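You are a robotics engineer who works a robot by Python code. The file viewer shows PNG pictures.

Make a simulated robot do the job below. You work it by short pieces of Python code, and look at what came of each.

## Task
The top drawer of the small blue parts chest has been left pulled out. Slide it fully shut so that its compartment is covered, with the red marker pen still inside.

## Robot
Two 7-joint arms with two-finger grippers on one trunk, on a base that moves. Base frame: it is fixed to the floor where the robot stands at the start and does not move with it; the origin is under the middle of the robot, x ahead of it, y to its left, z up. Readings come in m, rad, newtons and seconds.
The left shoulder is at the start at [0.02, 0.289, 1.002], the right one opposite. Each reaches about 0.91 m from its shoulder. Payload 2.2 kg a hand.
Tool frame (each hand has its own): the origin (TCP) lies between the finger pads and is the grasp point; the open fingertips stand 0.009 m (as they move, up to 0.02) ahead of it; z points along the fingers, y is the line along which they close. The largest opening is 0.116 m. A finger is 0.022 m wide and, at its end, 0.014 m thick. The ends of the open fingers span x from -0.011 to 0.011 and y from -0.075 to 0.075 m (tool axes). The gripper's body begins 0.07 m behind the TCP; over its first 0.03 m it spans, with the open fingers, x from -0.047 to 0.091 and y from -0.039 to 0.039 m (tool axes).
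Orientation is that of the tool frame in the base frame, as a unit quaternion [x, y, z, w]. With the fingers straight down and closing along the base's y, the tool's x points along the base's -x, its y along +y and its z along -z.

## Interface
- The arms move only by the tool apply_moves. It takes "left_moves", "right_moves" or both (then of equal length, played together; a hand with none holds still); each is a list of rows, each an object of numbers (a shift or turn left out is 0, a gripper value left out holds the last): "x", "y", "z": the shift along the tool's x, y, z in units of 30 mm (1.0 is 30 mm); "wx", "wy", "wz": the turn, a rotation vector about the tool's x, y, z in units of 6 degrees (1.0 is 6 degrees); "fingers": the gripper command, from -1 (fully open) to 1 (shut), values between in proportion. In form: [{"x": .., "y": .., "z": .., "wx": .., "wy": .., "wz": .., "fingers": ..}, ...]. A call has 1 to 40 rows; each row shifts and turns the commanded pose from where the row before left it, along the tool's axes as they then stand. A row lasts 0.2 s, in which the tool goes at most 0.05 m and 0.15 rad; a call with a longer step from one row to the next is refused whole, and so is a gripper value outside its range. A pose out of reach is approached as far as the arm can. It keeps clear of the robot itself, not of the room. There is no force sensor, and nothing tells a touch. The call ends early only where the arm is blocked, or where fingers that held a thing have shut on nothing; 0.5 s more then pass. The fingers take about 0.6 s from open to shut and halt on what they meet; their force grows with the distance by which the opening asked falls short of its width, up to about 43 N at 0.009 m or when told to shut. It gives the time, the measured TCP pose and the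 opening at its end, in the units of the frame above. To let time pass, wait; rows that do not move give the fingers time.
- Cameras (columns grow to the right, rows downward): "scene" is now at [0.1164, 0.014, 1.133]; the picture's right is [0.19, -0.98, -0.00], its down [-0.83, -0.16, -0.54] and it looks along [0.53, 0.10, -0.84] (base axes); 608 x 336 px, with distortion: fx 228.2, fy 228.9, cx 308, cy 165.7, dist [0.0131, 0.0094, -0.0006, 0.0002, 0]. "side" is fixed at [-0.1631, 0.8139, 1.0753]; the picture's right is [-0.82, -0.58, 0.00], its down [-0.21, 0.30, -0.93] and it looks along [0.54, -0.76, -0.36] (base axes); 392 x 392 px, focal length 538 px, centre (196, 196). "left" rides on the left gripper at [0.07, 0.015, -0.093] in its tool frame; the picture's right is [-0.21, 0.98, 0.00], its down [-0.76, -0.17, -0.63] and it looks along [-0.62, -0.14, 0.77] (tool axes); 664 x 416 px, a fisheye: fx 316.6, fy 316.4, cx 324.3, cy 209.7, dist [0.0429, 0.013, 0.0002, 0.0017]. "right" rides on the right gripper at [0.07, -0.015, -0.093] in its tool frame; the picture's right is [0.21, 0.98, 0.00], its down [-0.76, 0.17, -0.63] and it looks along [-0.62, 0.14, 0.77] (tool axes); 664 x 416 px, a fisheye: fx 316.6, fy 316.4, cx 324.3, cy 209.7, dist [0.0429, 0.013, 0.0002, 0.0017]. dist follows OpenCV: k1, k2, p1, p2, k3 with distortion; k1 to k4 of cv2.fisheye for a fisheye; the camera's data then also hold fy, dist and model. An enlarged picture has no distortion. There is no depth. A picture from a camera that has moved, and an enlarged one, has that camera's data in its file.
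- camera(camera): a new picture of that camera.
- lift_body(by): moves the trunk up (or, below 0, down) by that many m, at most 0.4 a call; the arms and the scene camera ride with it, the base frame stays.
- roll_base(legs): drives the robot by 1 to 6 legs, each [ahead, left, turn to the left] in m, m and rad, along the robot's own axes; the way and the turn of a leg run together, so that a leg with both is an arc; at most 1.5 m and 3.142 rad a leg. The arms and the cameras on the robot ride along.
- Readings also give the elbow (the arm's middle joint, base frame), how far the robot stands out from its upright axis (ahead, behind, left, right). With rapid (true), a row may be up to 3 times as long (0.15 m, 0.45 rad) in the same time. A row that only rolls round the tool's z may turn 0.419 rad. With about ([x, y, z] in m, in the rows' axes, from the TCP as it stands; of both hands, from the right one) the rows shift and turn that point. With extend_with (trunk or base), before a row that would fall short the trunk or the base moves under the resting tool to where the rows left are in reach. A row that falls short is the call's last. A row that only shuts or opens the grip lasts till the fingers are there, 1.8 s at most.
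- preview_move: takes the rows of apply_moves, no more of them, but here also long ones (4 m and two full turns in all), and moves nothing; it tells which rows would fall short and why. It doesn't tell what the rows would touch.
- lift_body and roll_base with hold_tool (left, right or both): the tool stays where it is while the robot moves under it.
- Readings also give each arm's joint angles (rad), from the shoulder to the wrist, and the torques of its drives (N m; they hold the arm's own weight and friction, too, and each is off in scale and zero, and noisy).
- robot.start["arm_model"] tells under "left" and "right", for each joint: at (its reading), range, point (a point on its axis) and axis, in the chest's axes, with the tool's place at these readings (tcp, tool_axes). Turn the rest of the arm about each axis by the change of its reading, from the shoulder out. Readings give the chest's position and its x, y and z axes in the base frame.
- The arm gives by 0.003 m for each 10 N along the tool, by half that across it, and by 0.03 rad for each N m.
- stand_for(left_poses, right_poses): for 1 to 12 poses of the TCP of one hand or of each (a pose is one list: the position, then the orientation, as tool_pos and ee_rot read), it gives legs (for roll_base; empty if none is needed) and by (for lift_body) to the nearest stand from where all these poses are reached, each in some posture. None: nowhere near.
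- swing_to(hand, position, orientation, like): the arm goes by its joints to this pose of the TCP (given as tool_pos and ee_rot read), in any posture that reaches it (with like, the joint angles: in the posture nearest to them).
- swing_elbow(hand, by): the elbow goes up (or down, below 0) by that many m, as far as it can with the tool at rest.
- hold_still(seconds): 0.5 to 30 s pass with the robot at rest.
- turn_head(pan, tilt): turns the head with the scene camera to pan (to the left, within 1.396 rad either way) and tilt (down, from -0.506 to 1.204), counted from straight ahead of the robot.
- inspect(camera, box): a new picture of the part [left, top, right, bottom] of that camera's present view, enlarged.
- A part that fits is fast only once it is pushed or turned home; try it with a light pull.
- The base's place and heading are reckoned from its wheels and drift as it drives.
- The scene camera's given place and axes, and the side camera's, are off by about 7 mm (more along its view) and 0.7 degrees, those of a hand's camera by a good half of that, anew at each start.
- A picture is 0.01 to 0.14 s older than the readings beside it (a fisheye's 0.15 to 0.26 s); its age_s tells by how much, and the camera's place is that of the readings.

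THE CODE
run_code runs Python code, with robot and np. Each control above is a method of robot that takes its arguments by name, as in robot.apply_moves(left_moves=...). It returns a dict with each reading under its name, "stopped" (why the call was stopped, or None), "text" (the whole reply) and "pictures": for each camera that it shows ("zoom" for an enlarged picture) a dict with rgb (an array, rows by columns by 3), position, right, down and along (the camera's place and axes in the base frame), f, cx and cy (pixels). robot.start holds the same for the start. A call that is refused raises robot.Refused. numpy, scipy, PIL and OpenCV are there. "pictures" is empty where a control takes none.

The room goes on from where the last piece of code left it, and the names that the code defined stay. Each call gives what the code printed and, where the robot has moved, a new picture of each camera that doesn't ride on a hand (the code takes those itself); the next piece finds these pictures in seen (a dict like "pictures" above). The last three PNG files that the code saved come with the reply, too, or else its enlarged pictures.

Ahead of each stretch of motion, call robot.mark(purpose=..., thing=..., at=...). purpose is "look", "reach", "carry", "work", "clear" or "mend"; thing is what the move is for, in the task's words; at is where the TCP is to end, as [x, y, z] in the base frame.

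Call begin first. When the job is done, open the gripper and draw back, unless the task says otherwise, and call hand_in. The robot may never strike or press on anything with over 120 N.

Request:
begin()

```text
The code runs in /workdir/runs/start0.
t: 0.0
left_tool_pos: [0.5409, 0.2572, 0.8011]
left_ee_rot: [0.0, 1.0, 0.0, -0.001]
left_gripper_width: 0.1146
left_joint angles: [2.384, -0.04, 0.045, 1.67, -0.005, -0.709, 0.065]
left_joint torques: [25.94, 1.22, -2.35, -5.47, -0.18, 0.0, 0.19]
left_elbow: [0.2938, 0.2738, 1.2437]
right_tool_pos: [0.5561, -0.2554, 0.7392]
right_ee_rot: [0.0, 1.0, 0.0, -0.001]
right_gripper_width: 0.1142
right_joint angles: [2.231, -0.005, 0.084, 1.593, -0.105, -0.637, 0.14]
right_joint torques: [29.81, 0.52, -0.74, -8.31, -0.02, 0.18, -0.16]
right_elbow: [0.326, -0.2858, 1.2006]
trunk travel left (down, up): [-0.145, 0.345]
robot x, y, heading: [-0.0005, 0.0013, -0.0]
stands out: [0.607, 0.309, 0.348, 0.346]
chest position: [0.0041, 0.0002, 1.0014]
chest axes: [[1.0, 0.0, -0.0048], [0.0, 1.0, 0.0], [0.0048, 0.0, 1.0]]
head pan, tilt: [0.19, 1.0]
at 0 s; pictures: scene, side
```

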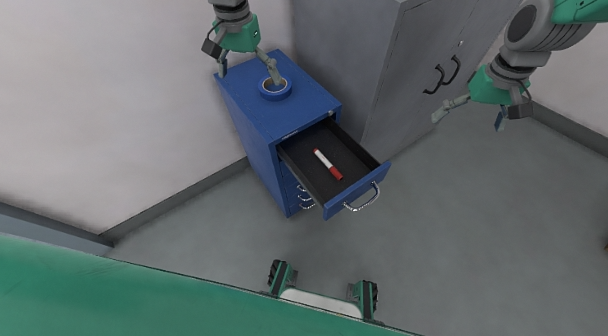

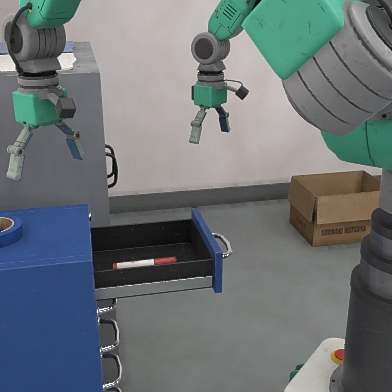

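```python
from PIL import Image
import cv2
print(robot.start.keys())
for k,v in robot.start['pictures'].items():
    print(k,{a:(b if a!='rgb' else b.shape) for a,b in v.items()})
z1=robot.inspect(camera='scene',box=[250,90,410,230]); z1=z1['pictures']['zoom']
z2=robot.inspect(camera='side',box=[70,180,250,330]); z2=z2['pictures']['zoom']
for z in (z1,z2): print({a:(b if a!='rgb' else b.shape) for a,b in z.items()})
print(robot.start['arm_model'])
```

```text
dict_keys(['stopped', 'text', 't', 'left_tool_pos', 'left_ee_rot', 'left_gripper_width', 'left_joint angles', 'left_joint torques', 'left_elbow', 'right_tool_pos', 'right_ee_rot', 'right_gripper_width', 'right_joint angles', 'right_joint torques', 'right_elbow', 'trunk travel left (down, up)', 'robot x, y, heading', 'stands out', 'chest position', 'chest axes', 'head pan, tilt', 'pictures', 'arm_model'])
scene {'position': array([0.1164, 0.014 , 1.133 ]), 'right': array([ 1.897e-01, -9.818e-01, -9.000e-04]), 'down': array([-0.829 , -0.1597, -0.5359]), 'along': array([ 0.5261,  0.1024, -0.8443]), 'f': 228.2, 'cx': 308.0, 'cy': 165.7, 'fy': 228.9, 'dist': array([ 0.0131,  0.0094, -0.0006,  0.0002,  0.    ]), 'model': 'radial', 'age_s': 0.03, 'rgb': (336, 608, 3)}
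right {'position': array([ 0.484 , -0.2714,  0.8328]), 'right': array([-2.148e-01,  9.766e-01,  1.000e-04]), 'down': array([0.7579, 0.1666, 0.6308]), 'along': array([ 0.6161,  0.1355, -0.776 ]), 'f': 316.6, 'cx': 324.3, 'cy': 209.7, 'fy': 316.4, 'dist': array([0.0429, 0.013 , 0.0002, 0.0017]), 'model': 'fisheye', 'age_s': 0.205, 'rgb': (416, 664, 3)}
left {'position': array([0.4689, 0.2731, 0.8955]), 'right': array([0.2138, 0.9769, 0.0016]), 'down': array([ 0.7566, -0.1666,  0.6323]), 'along': array([ 0.6179, -0.134 , -0.7747]), 'f': 316.6, 'cx': 324.3, 'cy': 209.7, 'fy': 316.4, 'dist': array([0.0429, 0.013 , 0.0002, 0.0017]), 'model': 'fisheye', 'age_s': 0.213, 'rgb': (416, 664, 3)}
side {'position': array([-0.1631,  0.8139,  1.0753]), 'right': array([-0.8168, -0.5769,  0.    ]), 'down': array([-0.2089,  0.2958, -0.9321]), 'along': array([ 0.5377, -0.7614, -0.3621]), 'f': 538.5, 'cx': 196.0, 'cy': 196.0, 'age_s': 0.105, 'rgb': (392, 392, 3)}
{'position': array([0.1164, 0.014 , 1.133 ]), 'right': array([ 1.897e-01, -9.818e-01, -9.000e-04]), 'down': array([-0.829 , -0.1597, -0.5359]), 'along': array([ 0.5261,  0.1024, -0.8443]), 'f': 545.0, 'cx': 251.7, 'cy': 179.7, 'age_s': 0.03, 'rgb': (333, 608, 3)}
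{'position': array([-0.1631,  0.8139,  1.0753]), 'right': array([-0.8168, -0.5769,  0.    ]), 'down': array([-0.2089,  0.2958, -0.9321]), 'along': array([ 0.5377, -0.7614, -0.3621]), 'f': 1172.7, 'cx': 274.4, 'cy': 67.5, 'age_s': 0.105, 'rgb': (392, 392, 3)}
{'left': {'at': [2.38482, -0.03979, 0.04608, 1.6708, -0.00454, -0.7093, 0.06423], 'range': [[-1.15192, 2.96706], [-0.40143, 2.56563], [-2.56563, 2.56563], [0.03491, 2.51327], [-2.86234, 2.86234], [-2.00713, 2.00713], [-3.00197, 3.00197]], 'point': [[0.0152, 0.2156, 0.0011], [0.0152, 0.2886, 0.0011], [0.0897, 0.2842, 0.0808], [0.2864, 0.2727, 0.2453], [0.3805, 0.2668, 0.1849], [0.5305, 0.2572, 0.0128], [0.531, 0.2572, -0.0422]], 'axis': [[0.0, -1.0, 0.0], [-0.7303, 0.0, 0.6831], [-0.6826, 0.0398, -0.7297], [0.0608, 0.9981, -0.0024], [-0.6565, 0.0418, 0.7532], [-0.0642, -0.9979, -0.0006], [-0.0087, -0.0001, 1.0]], 'slides': [False, False, False, False, False, False, False], 'tcp': [0.5323, 0.2573, -0.1948], 'tool_axes': [[-1.0, 0.0, -0.0087], [0.0, 1.0, 0.0001], [0.0087, 0.0001, -1.0]]}, 'right': {'at': [2.23036, -0.00576, 0.08308, 1.59296, -0.10489, -0.63774, 0.1398], 'range': [[-1.15192, 2.96706], [-0.40143, 2.56563], [-2.56563, 2.56563], [0.03491, 2.51327], [-2.86234, 2.86234], [-2.00713, 2.00713], [-3.00197, 3.00197]], 'point': [[0.0152, -0.2156, 0.0011], [0.0152, -0.2886, 0.0011], [0.1012, -0.2879, 0.0684], [0.321, -0.2839, 0.201], [0.4101, -0.2747, 0.1339], [0.5464, -0.2558, -0.0486], [0.5469, -0.2558, -0.1036]], 'axis': [[0.0, -1.0, 0.0], [0.6165, 0.0, -0.7874], [0.7874, 0.0057, 0.6165], [-0.0557, 0.9965, 0.0619], [0.5964, 0.0829, -0.7984], [0.1392, -0.9903, 0.0012], [0.0085, 0.0, -1.0]], 'slides': [False, False, False, False, False, False, False], 'tcp': [0.5482, -0.2558, -0.2562], 'tool_axes': [[-1.0, 0.0001,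 -0.0085], [0.0001, 1.0, 0.0], [0.0085, 0.0, -1.0]]}}
at 0 s; pictures: 002_zoom.png, 003_zoom.png
```

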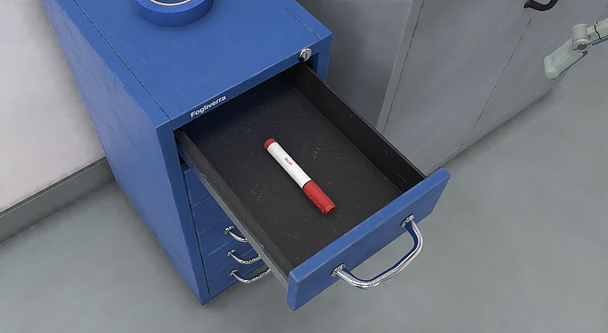

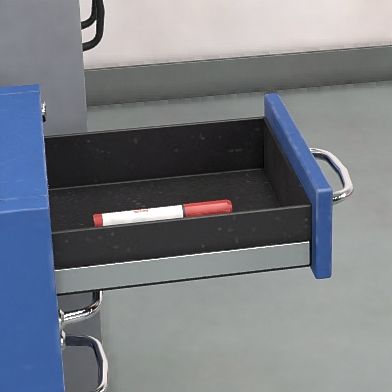

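```python
def save(p,name,s=2,box=None):
    im=Image.fromarray(p['rgb'])
    if box: im=im.crop(box)
    im=im.resize((int(im.width*s),int(im.height*s)),Image.LANCZOS); im.save(name)
save(z1,'a.png',2); save(z2,'b.png',3)
L=robot.start['pictures']['left']; Rr=robot.start['pictures']['right']
Image.fromarray(np.vstack([L['rgb'],Rr['rgb']])).save('c.png')
```

```text
at 0 s; pictures: a.png, b.png, c.png
```

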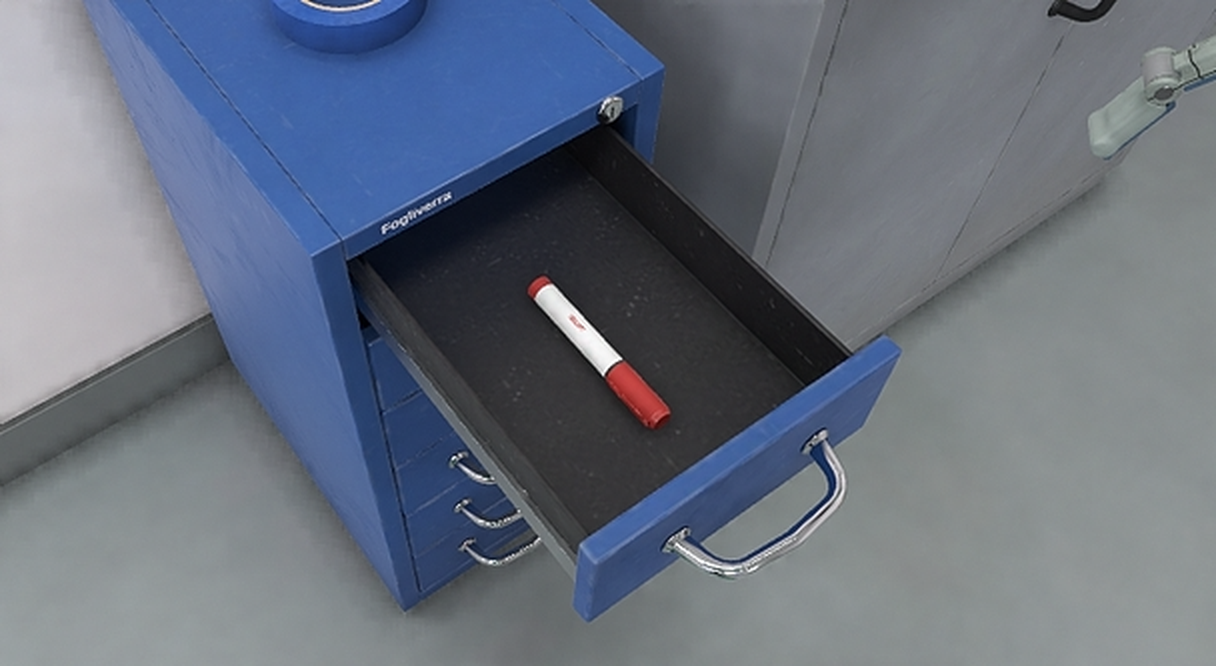

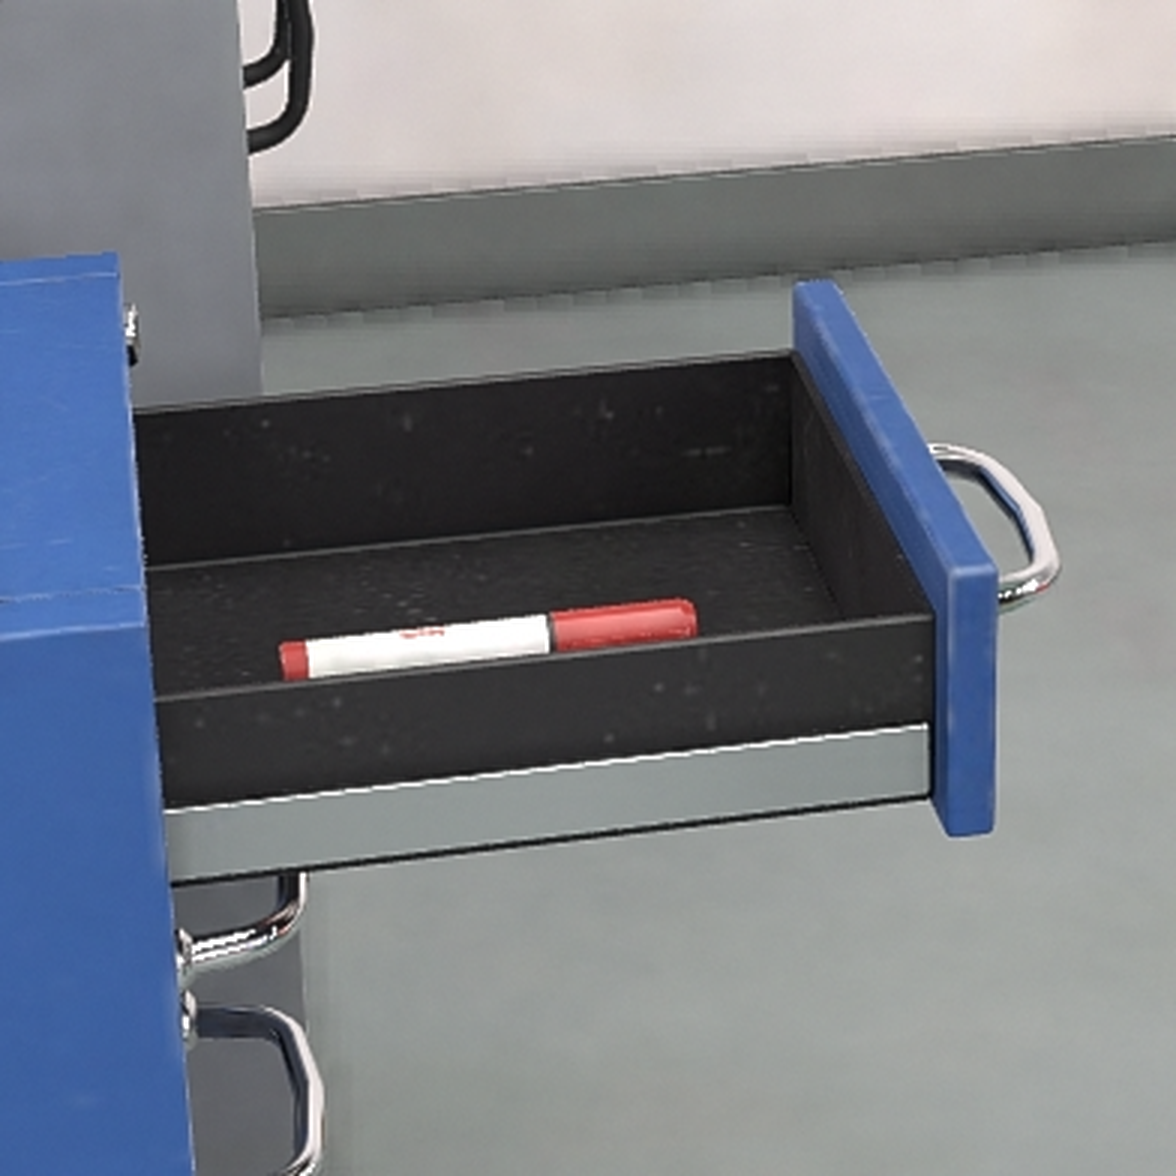

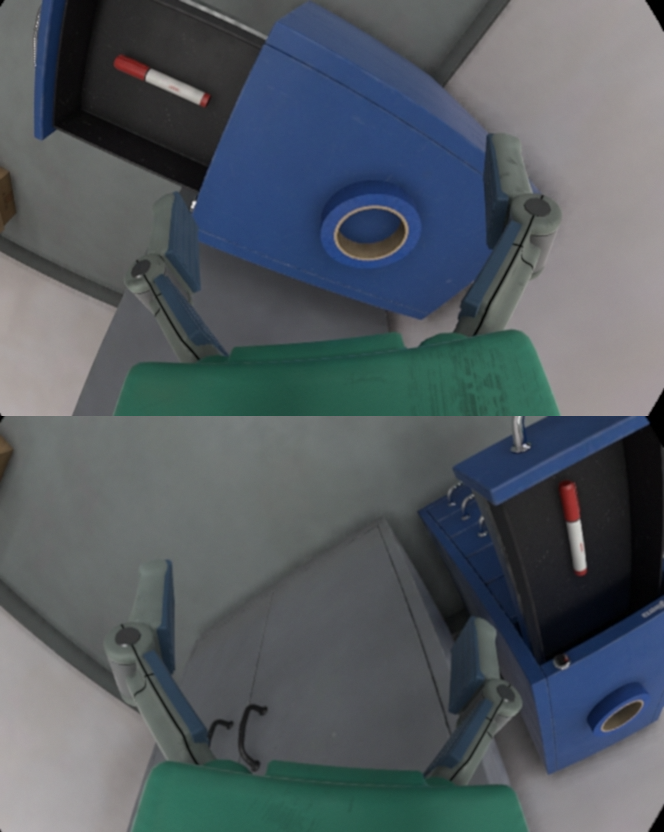

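```python
def ray(p,u,v):
    fy=p.get('fy',p['f'])
    K=np.array([[p['f'],0,p['cx']],[0,fy,p['cy']],[0,0,1.]])
    pt=np.array([[[u,v]]],float)
    if p.get('model')=='fisheye': x,y=cv2.fisheye.undistortPoints(pt,K,np.array(p['dist']))[0,0]
    elif p.get('model')=='radial': x,y=cv2.undistortPoints(pt,K,np.array(p['dist']))[0,0]
    else: x,y=(u-p['cx'])/p['f'],(v-p['cy'])/fy
    d=x*np.array(p['right'])+y*np.array(p['down'])+np.array(p['along'])
    return np.array(p['position']),d/np.linalg.norm(d)
def tri(*rs):
    A=np.zeros((3,3));b=np.zeros(3)
    for o,d in rs:
        M=np.eye(3)-np.outer(d,d);A+=M;b+=M@o
    X=np.linalg.solve(A,b)
    return X,[round(float(np.linalg.norm(np.cross(X-o,d))),4) for o,d in rs]
def proj(p,X):
    X=np.atleast_2d(X)-p['position']
    C=np.stack([X@p['right'],X@p['down'],X@p['along']],1)
    fy=p.get('fy',p['f'])
    K=np.array([[p['f'],0,p['cx']],[0,fy,p['cy']],[0,0,1.]])
    if p.get('model')=='fisheye': return cv2.fisheye.projectPoints(C[None],np.zeros(3),np.zeros(3),K,np.array(p['dist']))[0].reshape(-1,2)
    return cv2.projectPoints(C,np.zeros(3),np.zeros(3),K,np.array(p.get('dist',np.zeros(5))))[0].reshape(-1,2)
def onz(r,z):
    o,d=r; return o+d*(z-o[2])/d[2]
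A=lambda u,v: ray(z1,(u+.5)/2-.5,(v+.5)/2-.5)
B=lambda u,v: ray(z2,(u+.5)/3-.5,(v+.5)/3-.5)
np.set_printoptions(precision=4,suppress=True)
pts={'chest TL':((313,256),(146,624)),'chest TR':((665,68),(118,253)),
'front top L out':((596,560),(996,567)),'front top R out':((901,350),(834,281)),
'front top L in':((580,544),(948,571)),'front top R in':((885,334),(794,284)),
'front bot L out':((590,623),(993,831)),'lock':((612,108),(133,325)),'pen mid':((612,366),(550,622))}
P={}
for k,(a,b) in pts.items():
    P[k],e=tri(A(*a),B(*b)); print(k,P[k],e)
print('bottom L', onz(A(405,611),0))
```

```text
chest TL [0.4972 0.2067 0.6071] [0.0014, 0.0014]
chest TR [0.7042 0.0149 0.6062] [0.0031, 0.0031]
front top L out [0.3419 0.0084 0.5888] [0.0004, 0.0004]
front top R out [ 0.5113 -0.1507  0.5866] [0.0024, 0.0024]
front top L in [0.3509 0.0186 0.5883] [0.0018, 0.0018]
front top R in [ 0.5222 -0.1415  0.5858] [0.0027, 0.0027]
front bot L out [0.3414 0.0056 0.4952] [0.0017, 0.0017]
lock [0.666  0.046  0.5991] [0.0028, 0.0028]
pen mid [0.5084 0.0177 0.5219] [0.0021, 0.0021]
bottom L [0.4886 0.1951 0.    ]
at 0 s; pictures: none, as the robot has not moved
```

```python
th=np.radians(47.0); n=np.array([np.cos(th),np.sin(th),0]); s=np.array([n[1],-n[0],0]); up=np.array([0,0,1.])
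F=(P['front top L out']+P['front top R out'])/2
def onplane(r,p0,nn):
    o,d=r; return o+d*((p0-o)@nn)/(d@nn)
for k,v in P.items(): print(k, np.array([(v-F)@n,(v-F)@s,v[2]]))
m1=onplane(A(678,541),F,n); m2=onplane(A(818,440),F,n); print(F,m1,m2)
hb=onz(A(795,540),m1[2]); print('bar',hb,(hb-F)@n,(hb-F)@s)
ims=[]
for p in (L,Rr):
    im=cv2.resize(p['rgb'],None,fx=2,fy=2,interpolation=cv2.INTER_CUBIC)
    for u,v in proj(p,np.array(list(P.values())+[m1,m2,hb])):
        cv2.circle(im,(int(u*2+.5),int(v*2+.5)),3,(255,255,0),-1)
    ims.append(im)
Image.fromarray(ims[0]).save('a.png');Image.fromarray(ims[1]).save('b.png')
z3=robot.inspect(camera='scene',box=[262,130,342,225])['pictures']['zoom']; save(z3,'c.png',2)
```

```text
chest TL [ 0.2514 -0.1379  0.6071]
chest TR [0.2523 0.1443 0.6062]
front top L out [ 0.0004 -0.1162  0.5888]
front top R out [-0.0004  0.1162  0.5866]
front top L in [ 0.014  -0.1166  0.5883]
front top R in [0.0138 0.1179 0.5858]
front bot L out [-0.002  -0.1146  0.4952]
lock [0.2489 0.0952 0.5991]
pen mid [ 0.1208 -0.0007  0.5219]
[ 0.4266 -0.0712  0.5877] [ 0.3925 -0.0394  0.5173] [ 0.4791 -0.1202  0.5162]
bar [ 0.4066 -0.1089  0.5173] -0.041217678564513256 0.0110849646973842
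at 0 s; pictures: a.png, b.png, c.png
```

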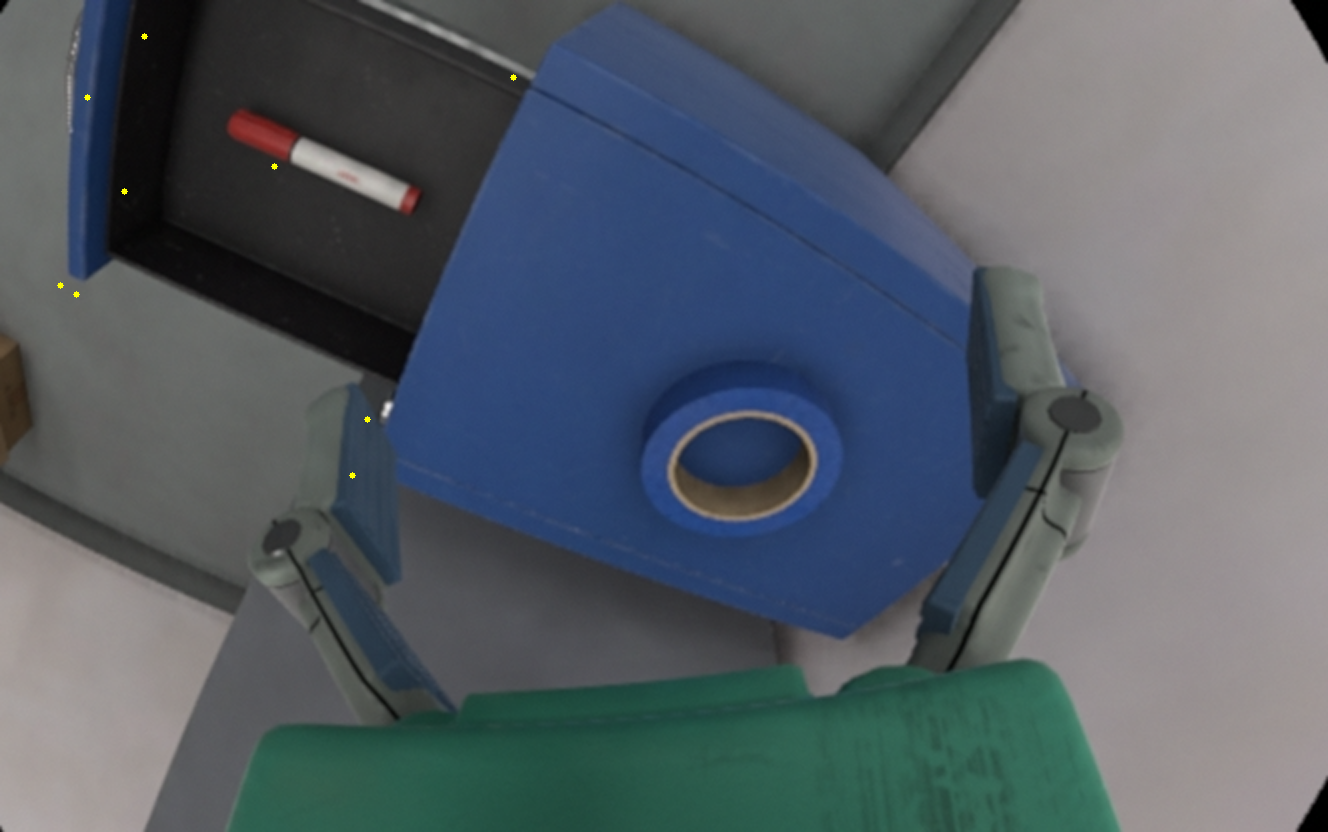

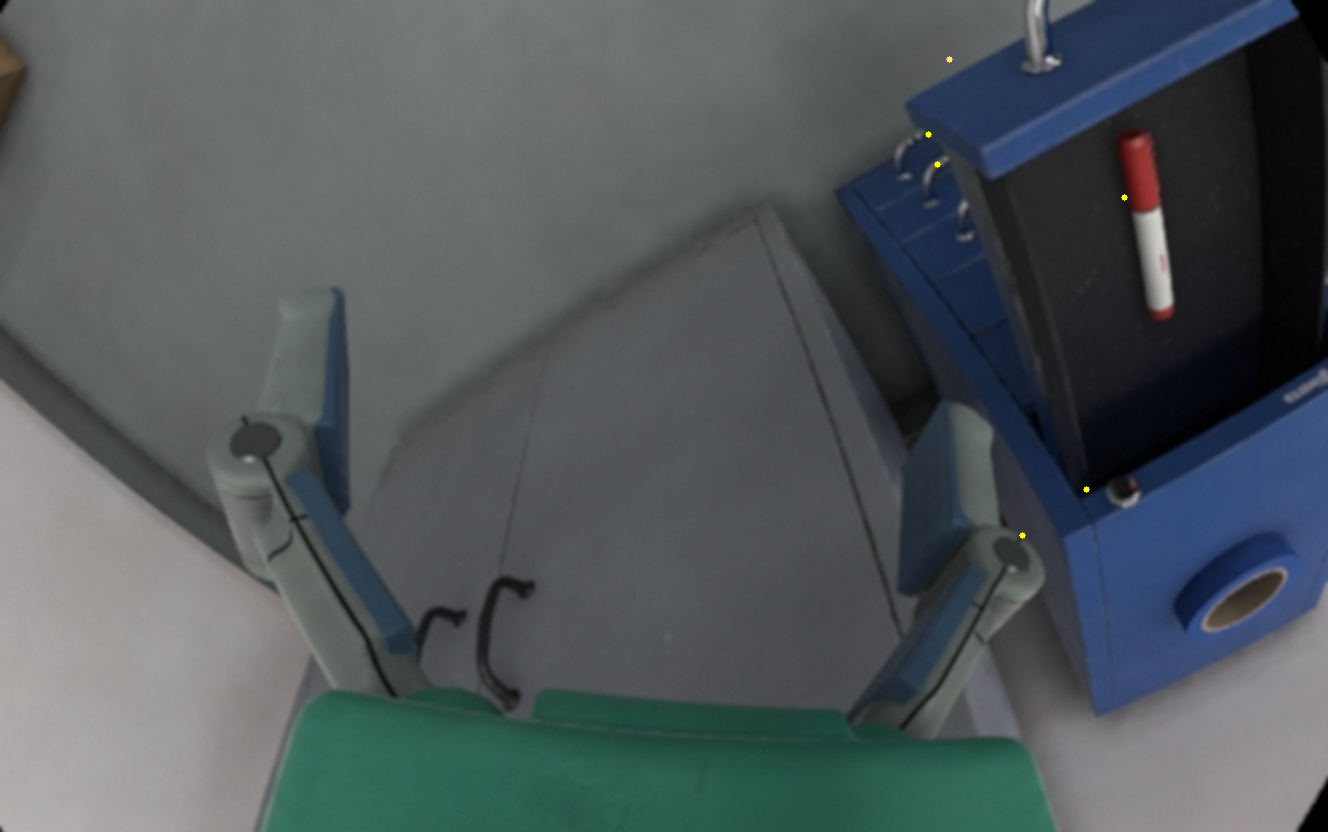

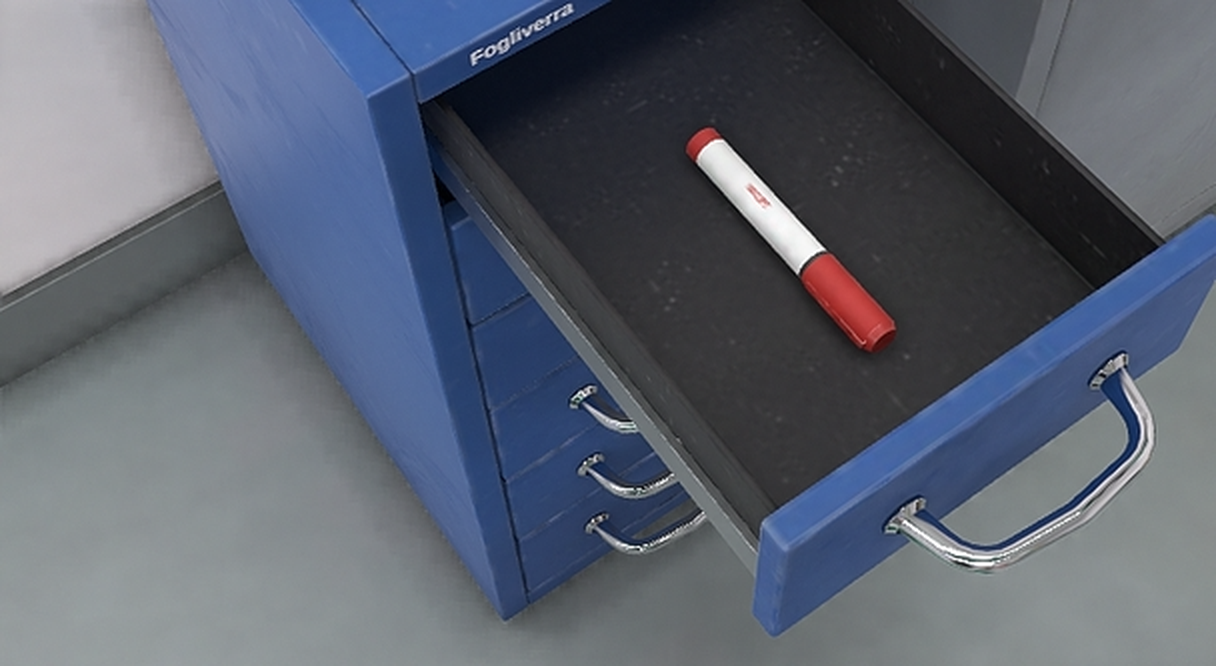

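```python
from scipy.optimize import least_squares
from scipy.spatial.transform import Rotation as Ro, Slerp
def model(q):
    cx,cy,t,H,W,ext,w,zt,zb,tk,D,hm,hz=q[:13]
    n=np.array([np.cos(t),np.sin(t),0]); s=np.array([n[1],-n[0],0]); C=np.array([cx,cy,0])
    f=lambda a,b,z: C+a*n+b*s+z*up
    return {'TL':f(0,-W,H),'TR':f(0,W,H),'BL':f(0,-W,q[19]),'BR':f(0,W,q[19]),'backR':f(D,W,H),'backL':f(D,-W,H),
     'Lo':f(-ext,-w,zt),'Ro':f(-ext,w,zt),'Li':f(-ext+tk,-w,zt),'Ri':f(-ext+tk,w,zt),'Lb':f(-ext,-w,zb),'Rb':f(-ext,w,zb),
     'mL':f(-ext,-hm,hz),'mR':f(-ext,hm,hz),'lock':q[13:16],'pen':q[16:19]}
S0=robot.start['pictures']['scene']
obs=[(0,z1,2,{'TL':(313,256),'TR':(665,68),'Lo':(596,560),'Ro':(901,350),'Li':(580,544),'Ri':(885,334),'Lb':(590,623),'lock':(612,108),'pen':(613,367),'BL':(405,611),'mL':(677,539),'mR':(816,439),'Rb':(864,425)}),
(1,z2,3,{'TL':(146,624),'TR':(118,253),'Lo':(996,567),'Ro':(834,281),'Li':(948,571),'Ri':(794,284),'Lb':(993,831),'lock':(133,325),'pen':(550,634)}),
(2,L,2,{'TL':(553,44),'Ro':(70,274),'Ri':(86,279),'lock':(387,410),'pen':(294,149),'backR':(845,638)}),
(3,Rr,2,{'TR':(1066,538),'Ro':(982,152),'Ri':(990,178),'Rb':(906,105),'lock':(1123,491),'pen':(1147,209),'mR':(1041,66),'BR':(836,190),'backR':(1097,716)})]
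def adj(p,e):
    p=dict(p); M=np.stack([p['right'],p['down'],p['along']],1)
    p['position']=p['position']+M@e[:3]; M=M@Ro.from_rotvec(e[3:]).as_matrix()
    p['right'],p['down'],p['along']=M.T; return p
def res(q):
    m=model(q); r=[]
    for i,p,sc,o in obs:
        pp=adj(p,q[20+6*i:26+6*i])
        for k,uv in o.items(): r+=list((proj(pp,m[k])[0]-((np.array(uv)+.5)/sc-.5))/1.0)
    for i in range(4):
        k=1 if i<2 else .55
        r+=list(q[20+6*i:26+6*i]/(k*np.array([.005,.005,.008,.008,.008,.008])))
    r.append(q[19]/0.01)
    return np.array(r)
q0=np.r_[.6,.11,th,.607,.141,.251,.117,.588,.495,.015,.38,.055,.54,P['lock'],P['pen mid'],0,np.zeros(24)]
sol=least_squares(res,q0,loss='soft_l1'); q=sol.x
print(q[:20],np.degrees(q[2])); print(q[20:].reshape(4,6)); print(np.round(res(q),1))
print(np.sqrt(np.diag(np.linalg.inv(sol.jac.T@sol.jac)))[:13])
for k,v in model(q).items(): print(k,v)
```

```text
[0.5914 0.1333 0.8312 0.6162 0.1381 0.2486 0.1141 0.5924 0.5023 0.0142
 0.3994 0.0546 0.5468 0.6563 0.0696 0.6085 0.5057 0.0384 0.5247 0.0001] 47.626601922837786
[[-0.0068 -0.0006  0.0007  0.0065 -0.0225 -0.0081]
 [-0.0006  0.0008 -0.0027 -0.0026 -0.0063  0.0045]
 [-0.0014  0.0006  0.0041  0.0003 -0.0016 -0.0021]
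 [-0.     -0.0002 -0.0032 -0.0015  0.0003  0.0022]]
[-0.2  0.3 -0.2 -0.7  0.8  2.1  0.7 -0.1  0.6 -0.1 -0.2 -0.1 -0.5 -0.3
  0.3 -0.4  1.2  0.4  0.4  0.3 -1.4 -0.8 -2.1  0.2 -0.8  0.  -0.2 -0.4
 -0.1  0.2  0.1  0.3 -0.3 -0.2  0.7  0.6  0.1 -0.  -0.  -0.2  0.2  0.2
 -0.6 -0.4 -0.3  0.2 -0.4 -0.4 -0.4  0.9  0.2 -0.5  1.   0.2 -0.1 -0.3
 -0.9 -0.6 -0.4 -0.6  1.1  0.6 -0.2 -0.5  0.1  0.4  0.5 -1.2 -0.1  1.
  0.   0.6 -0.   0.5 -1.4 -0.1  0.1  0.8 -2.8 -1.  -0.1  0.2 -0.3 -0.3
 -0.8  0.6 -0.5  0.2  0.9  0.1 -0.4 -0.5 -0.  -0.1 -0.7 -0.3  0.1  0.5
  0. ]
[0.0029 0.0024 0.0035 0.0032 0.001  0.0014 0.0008 0.0034 0.0037 0.0007
 0.0045 0.0012 0.0038]
TL [0.4894 0.2264 0.6162]
TR [0.6934 0.0403 0.6162]
BL [0.4894 0.2264 0.0001]
BR [0.6934 0.0403 0.0001]
backR [0.9626 0.3353 0.6162]
backL [0.7585 0.5215 0.6162]
Lo [0.3396 0.0266 0.5924]
Ro [ 0.5082 -0.1272  0.5924]
Li [0.3491 0.0371 0.5924]
Ri [ 0.5177 -0.1167  0.5924]
Lb [0.3396 0.0266 0.5023]
Rb [ 0.5082 -0.1272  0.5023]
mL [ 0.3835 -0.0134  0.5468]
mR [ 0.4642 -0.0871  0.5468]
lock [0.6563 0.0696 0.6085]
pen [0.5057 0.0384 0.5247]
at 0 s; pictures: none, as the robot has not moved
```

```python
th=q[2]; n=np.array([np.cos(th),np.sin(th),0]); s=np.array([n[1],-n[0],0])
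C=np.array([q[0],q[1],0]); F=C-q[5]*n
pit=np.radians(45)
zt=n*np.cos(pit)-up*np.sin(pit); yt=-s; xt=np.cross(yt,zt)
Rp=Ro.from_matrix(np.stack([xt,yt,zt],1))
def rows_from(p0,R0,poses,fing=None):
    out=[]
    for i,(p,R) in enumerate(poses):
        d=R0.inv().apply(p-p0)/0.03; w=(R0.inv()*R).as_rotvec()/np.radians(6)
        r=dict(x=d[0],y=d[1],z=d[2],wx=w[0],wy=w[1],wz=w[2])
        if fing is not None: r['fingers']=fing[i]
        out.append({k:float(v) for k,v in r.items()}); p0,R0=p,R
    return out
def ease(N): t=np.arange(1,N+1)/N; return t*t*(3-2*t)
def line(p0,R0,p1,R1,N):
    sl=Slerp([0,1],Ro.concatenate([R0,R1])); return [(p0+(p1-p0)*t,sl(t)) for t in ease(N)]
p0=np.array(robot.start['right_tool_pos']); R0=Ro.from_quat(robot.start['right_ee_rot'])
pre=F-n*0.058+up*0.600
N=13
appr=line(p0,R0,pre,Rp,N)
fing=np.clip(np.linspace(-1,2.2,N+1)[1:],-1,1)
rowsA=rows_from(p0,R0,appr,fing)
end=C-n*0.02+up*0.577
rowsB=rows_from(pre,Rp,[(F-n*0.025+up*0.577,Rp)]+line(F-n*0.025+up*0.577,Rp,end,Rp,12))
print(pre,end)
print(robot.preview_move(right_moves=rowsA+rowsB)['text'])
```

```text
[ 0.3848 -0.0931  0.6   ] [0.5779 0.1186 0.577 ]
every row is in reach
at 0 s; pictures: scene, side
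```

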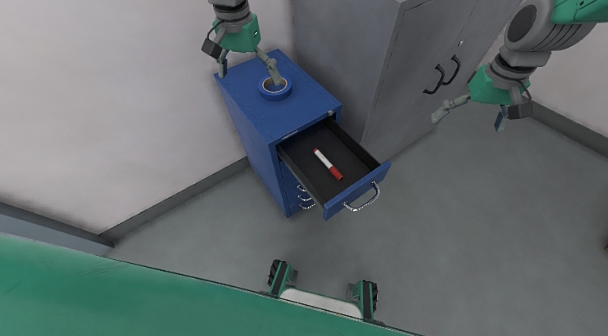

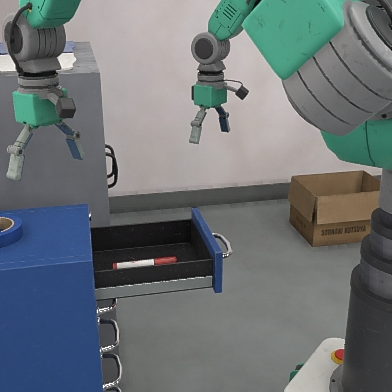

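```python
robot.mark(purpose='reach',thing='top drawer of the blue parts chest',at=pre.tolist())
r=robot.apply_moves(right_moves=rowsA); print(r['text'])
h1=robot.camera(camera='right')['pictures']['right']; save(h1,'a.png',2)
zs=robot.inspect(camera='side',box=[160,160,300,300])['pictures']['zoom']; save(zs,'b.png',2)
zc=robot.inspect(camera='scene',box=[290,130,430,240])['pictures']['zoom']; save(zc,'c.png',2)
```

```text
t: 3.7
left_tool_pos: [0.5408, 0.2574, 0.8009]
left_ee_rot: [0.0, 1.0, 0.0, -0.001]
left_gripper_width: 0.1146
left_joint angles: [2.382, -0.04, 0.045, 1.669, -0.005, -0.712, 0.065]
left_joint torques: [25.7, 0.7, -2.59, -5.94, -0.15, 0.11, 0.1]
left_elbow: [0.2919, 0.2715, 1.2454]
right_tool_pos: [0.383, -0.0927, 0.6011]
right_ee_rot: [-0.374, 0.845, 0.153, 0.351]
right_gripper_width: 0.0
right_joint angles: [1.859, -0.187, 0.168, 2.203, -0.382, 1.047, -0.333]
right_joint torques: [23.83, 1.03, 0.48, -0.61, -0.18, 1.55, -0.15]
right_elbow: [0.3719, -0.2162, 1.0747]
right joints allow a turn about the tool's z of: [6.109, -0.349]
trunk travel left (down, up): [-0.145, 0.345]
robot x, y, heading: [-0.0005, 0.0013, -0.0]
stands out: [0.589, 0.309, 0.349, 0.355]
chest position: [0.004, -0.0002, 1.0019]
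chest axes: [[1.0, 0.0, -0.0043], [0.0, 1.0, -0.0006], [0.0043, 0.0006, 1.0]]
head pan, tilt: [0.19, 1.0]
at 4 s; pictures: scene, side, a.png, b.png, c.png
```

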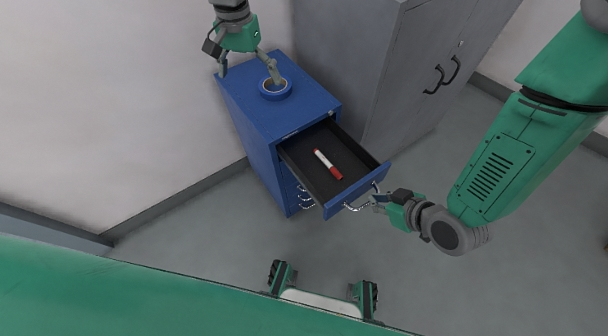

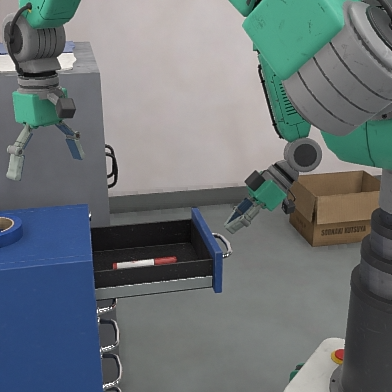

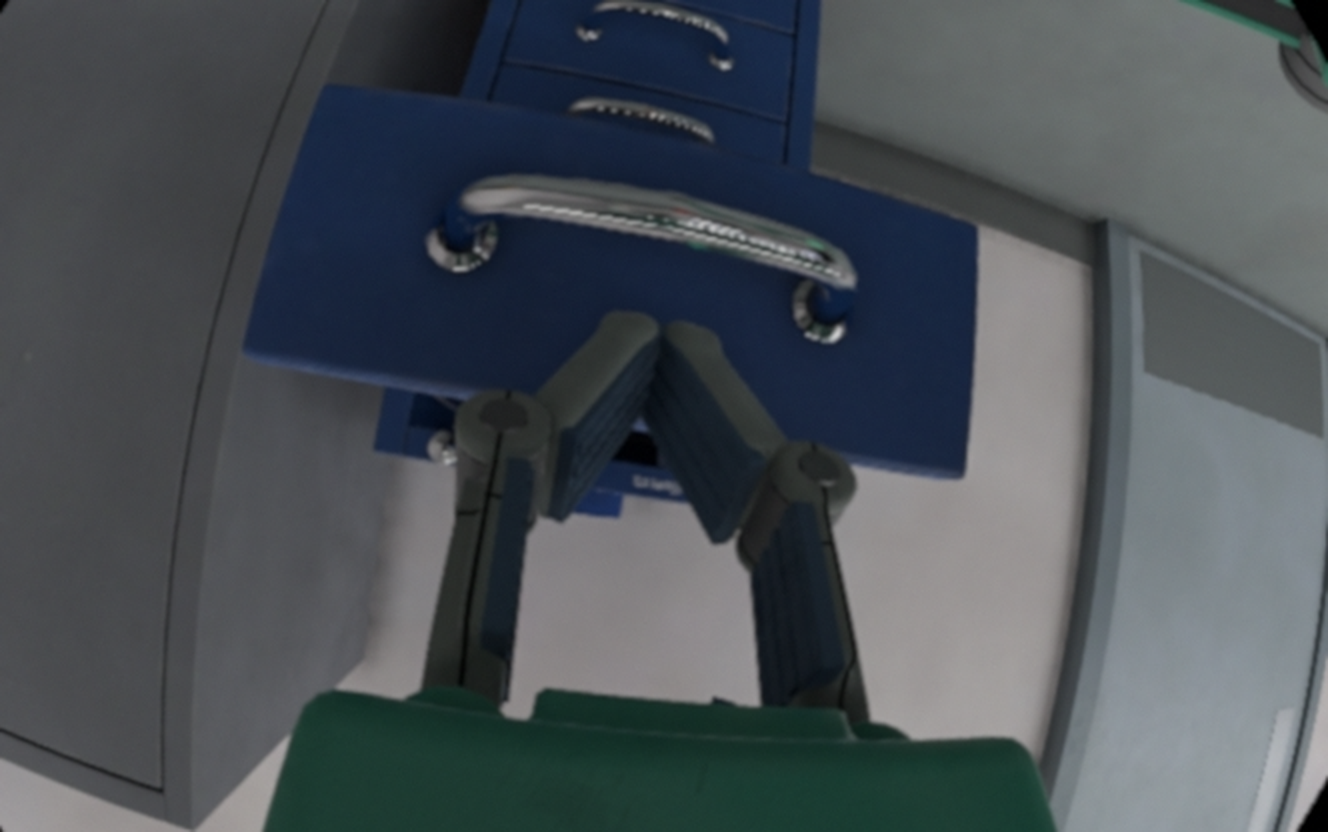

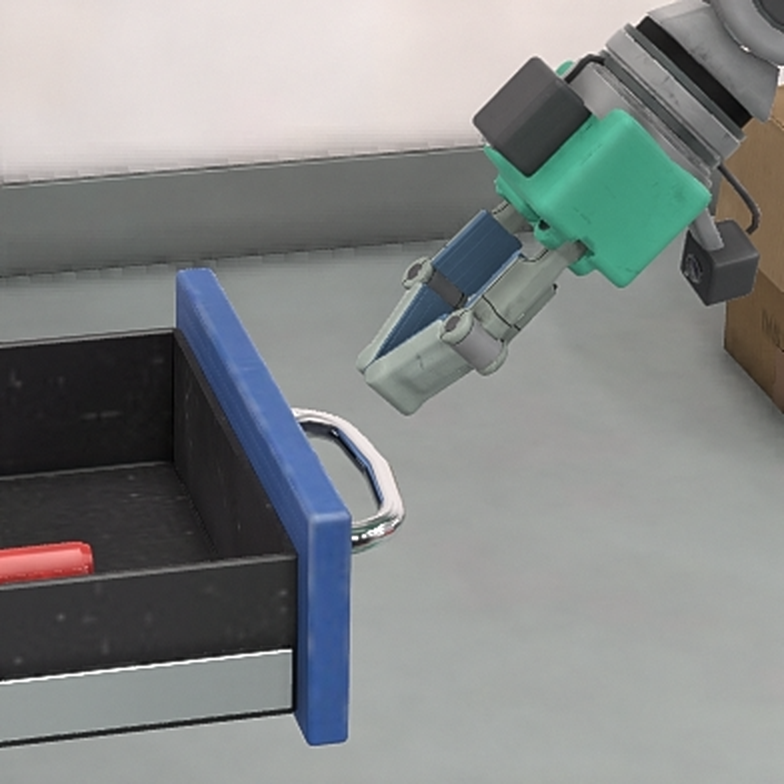

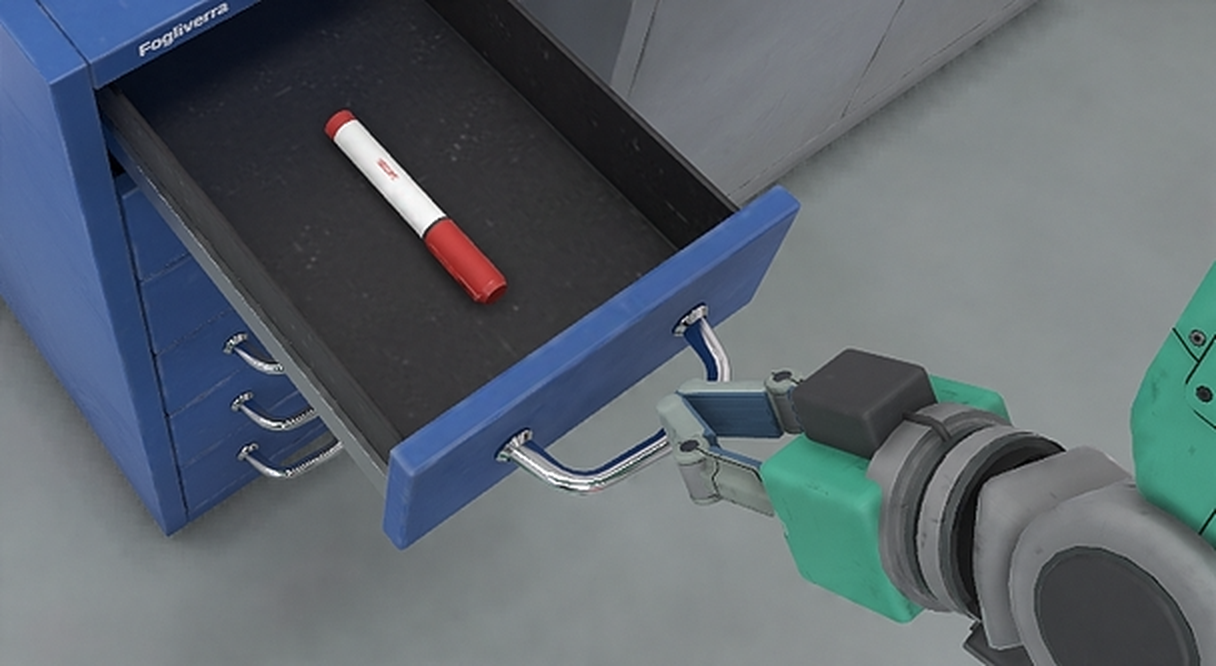

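```python
obs.append((3,h1,2,{'Rb':(325,85),'Lb':(979,227),'Ro':(243,352),'Lo':(965,476),'mR':(461,242),'mL':(823,313),'TR':(374,449),'lock':(443,447)}))
sol=least_squares(res,q,loss='soft_l1'); q=sol.x
print(q[:20],np.degrees(q[2])); print(q[20:].reshape(4,6)); print(np.round(res(q),1)[74:])
print(np.sqrt(np.diag(np.linalg.inv(sol.jac.T@sol.jac)))[:13])
cur=np.array(r['right_tool_pos']); Rc=Ro.from_quat(r['right_ee_rot'])
def RY(p,i,u,v,sc=2): return ray(adj(p,q[20+6*i:26+6*i]),(u+.5)/sc-.5,(v+.5)/sc-.5)
X,e=tri(RY(zs,1,362,374),RY(zc,0,674,392)); print('upper tip',X,e,Rc.inv().apply(X-cur))
X,e=tri(RY(zs,1,404,410),RY(h1,3,664,325)); print('lower tip',X,e,Rc.inv().apply(X-cur))
for uv in ((362,374),(404,410)):
    X=onplane(RY(zs,1,*uv),cur,s); print(X,Rc.inv().apply(X-cur))
th=q[2]; n=np.array([np.cos(th),np.sin(th),0]); s=np.array([n[1],-n[0],0])
C=np.array([q[0],q[1],0]); F=C-q[5]*n
print(F,(cur-F)@n,(cur-F)@s)
```

```text
[0.5863 0.1297 0.8294 0.618  0.1378 0.2486 0.1142 0.5954 0.5057 0.0144
 0.3987 0.0556 0.5526 0.6514 0.0657 0.6099 0.5006 0.0346 0.5271 0.0013] 47.52270494661094
[[-0.0056  0.0013 -0.0032  0.0044 -0.0206 -0.0077]
 [ 0.0012 -0.     -0.0028 -0.0011 -0.0027  0.0009]
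 [-0.0052 -0.0007  0.0004  0.0016 -0.0043 -0.0019]
 [-0.0008 -0.0041 -0.0067 -0.0014  0.0001  0.0032]]
[-0.2  0.1 -0.5 -0.2  0.3  0.  -0.   0.  -0.1 -0.4 -0.1 -0.2  0.9 -0.
  0.1  1.  -1.1  0.3 -0.4  0.6 -2.6 -1.   0.2 -0.  -0.3 -0.1 -0.3  0.1
 -1.9 -0.3  0.1  0.4 -1.  -0.4 -0.3 -1.5 -1.5 -0.3  0.   0.7  0.1]
[0.0014 0.0026 0.0031 0.0021 0.0008 0.0012 0.0006 0.002  0.002  0.0007
 0.0043 0.0006 0.002 ]
upper tip [ 0.3948 -0.0789  0.5948] [0.0001, 0.0001] [-0.0084  0.0007  0.0173]
lower tip [ 0.3835 -0.0909  0.5794] [0.0014, 0.0014] [0.0142 0.001  0.0165]
[ 0.3951 -0.0795  0.5945] [-0.008   0.      0.0173]
[ 0.3835 -0.0921  0.5775] [0.0161 0.0001 0.0172]
[ 0.4184 -0.0536  0.    ] -0.05278274608949157 0.00027822168801983874
at 4 s; pictures: none, as the robot has not moved
```

```python
a0=(pre-F)@n; s0=(pre-F)@s; a1=q[5]-0.018
steps=np.array([4,8,9,8,7,8,11,14,16,17,17,17,17,17,17,17,16,15,13,11,8,6,4,3,2],float)
steps*= (a1-a0)/steps.sum()
aa=a0+np.cumsum(steps)
def zof(a):
    t=np.clip((a-a0)/(-0.021-a0),0,1); return 0.600+(0.583-0.600)*t*t*(3-2*t)
push=[(F+n*a+s*s0+up*zof(a),Rp) for a in aa]
cmd=push[-1][0]
robot.mark(purpose='work',thing='top drawer of the blue parts chest',at=cmd.tolist())
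r=robot.apply_moves(right_moves=rows_from(pre,Rp,push)); print(r['text'])
cur=np.array(r['right_tool_pos']); print(cmd,(cur-cmd)@n,(cur-cmd)@s,(cur-cmd)[2])
h2=robot.camera(camera='right')['pictures']['right']; save(h2,'a.png',2)
zs2=robot.inspect(camera='side',box=[50,190,170,310])['pictures']['zoom']; save(zs2,'b.png',2)
zc2=robot.inspect(camera='scene',box=[255,95,365,175])['pictures']['zoom']; save(zc2,'c.png',2)
```

```text
t: 9.1
left_tool_pos: [0.5404, 0.2583, 0.798]
left_ee_rot: [0.0, 1.0, -0.001, -0.001]
left_gripper_width: 0.1146
left_joint angles: [2.382, -0.042, 0.047, 1.67, -0.003, -0.709, 0.065]
left_joint torques: [26.11, 0.56, -2.37, -5.55, -0.23, 0.07, 0.28]
left_elbow: [0.2919, 0.2715, 1.2454]
right_tool_pos: [0.5738, 0.1142, 0.5831]
right_ee_rot: [-0.374, 0.845, 0.152, 0.351]
right_gripper_width: 0.0
right_joint angles: [1.669, -0.335, 0.419, 1.262, -0.08, 0.286, -0.517]
right_joint torques: [29.57, 1.91, 4.17, -6.78, -0.22, 1.43, -0.09]
right_elbow: [0.3615, -0.1562, 1.0087]
right joints allow a turn about the tool's z of: [6.283, -0.349]
trunk travel left (down, up): [-0.145, 0.345]
robot x, y, heading: [-0.0005, 0.0013, -0.0]
stands out: [0.595, 0.309, 0.35, 0.36]
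chest position: [0.0043, 0.0007, 1.0011]
chest axes: [[1.0, 0.0, -0.0048], [0.0, 1.0, -0.0014], [0.0048, 0.0014, 1.0]]
head pan, tilt: [0.19, 1.0]
[0.5755 0.1152 0.583 ] -0.0018961136230334697 -0.000591427114160297 9.999999999998899e-05
at 9 s; pictures: scene, side, a.png, b.png, c.png
```

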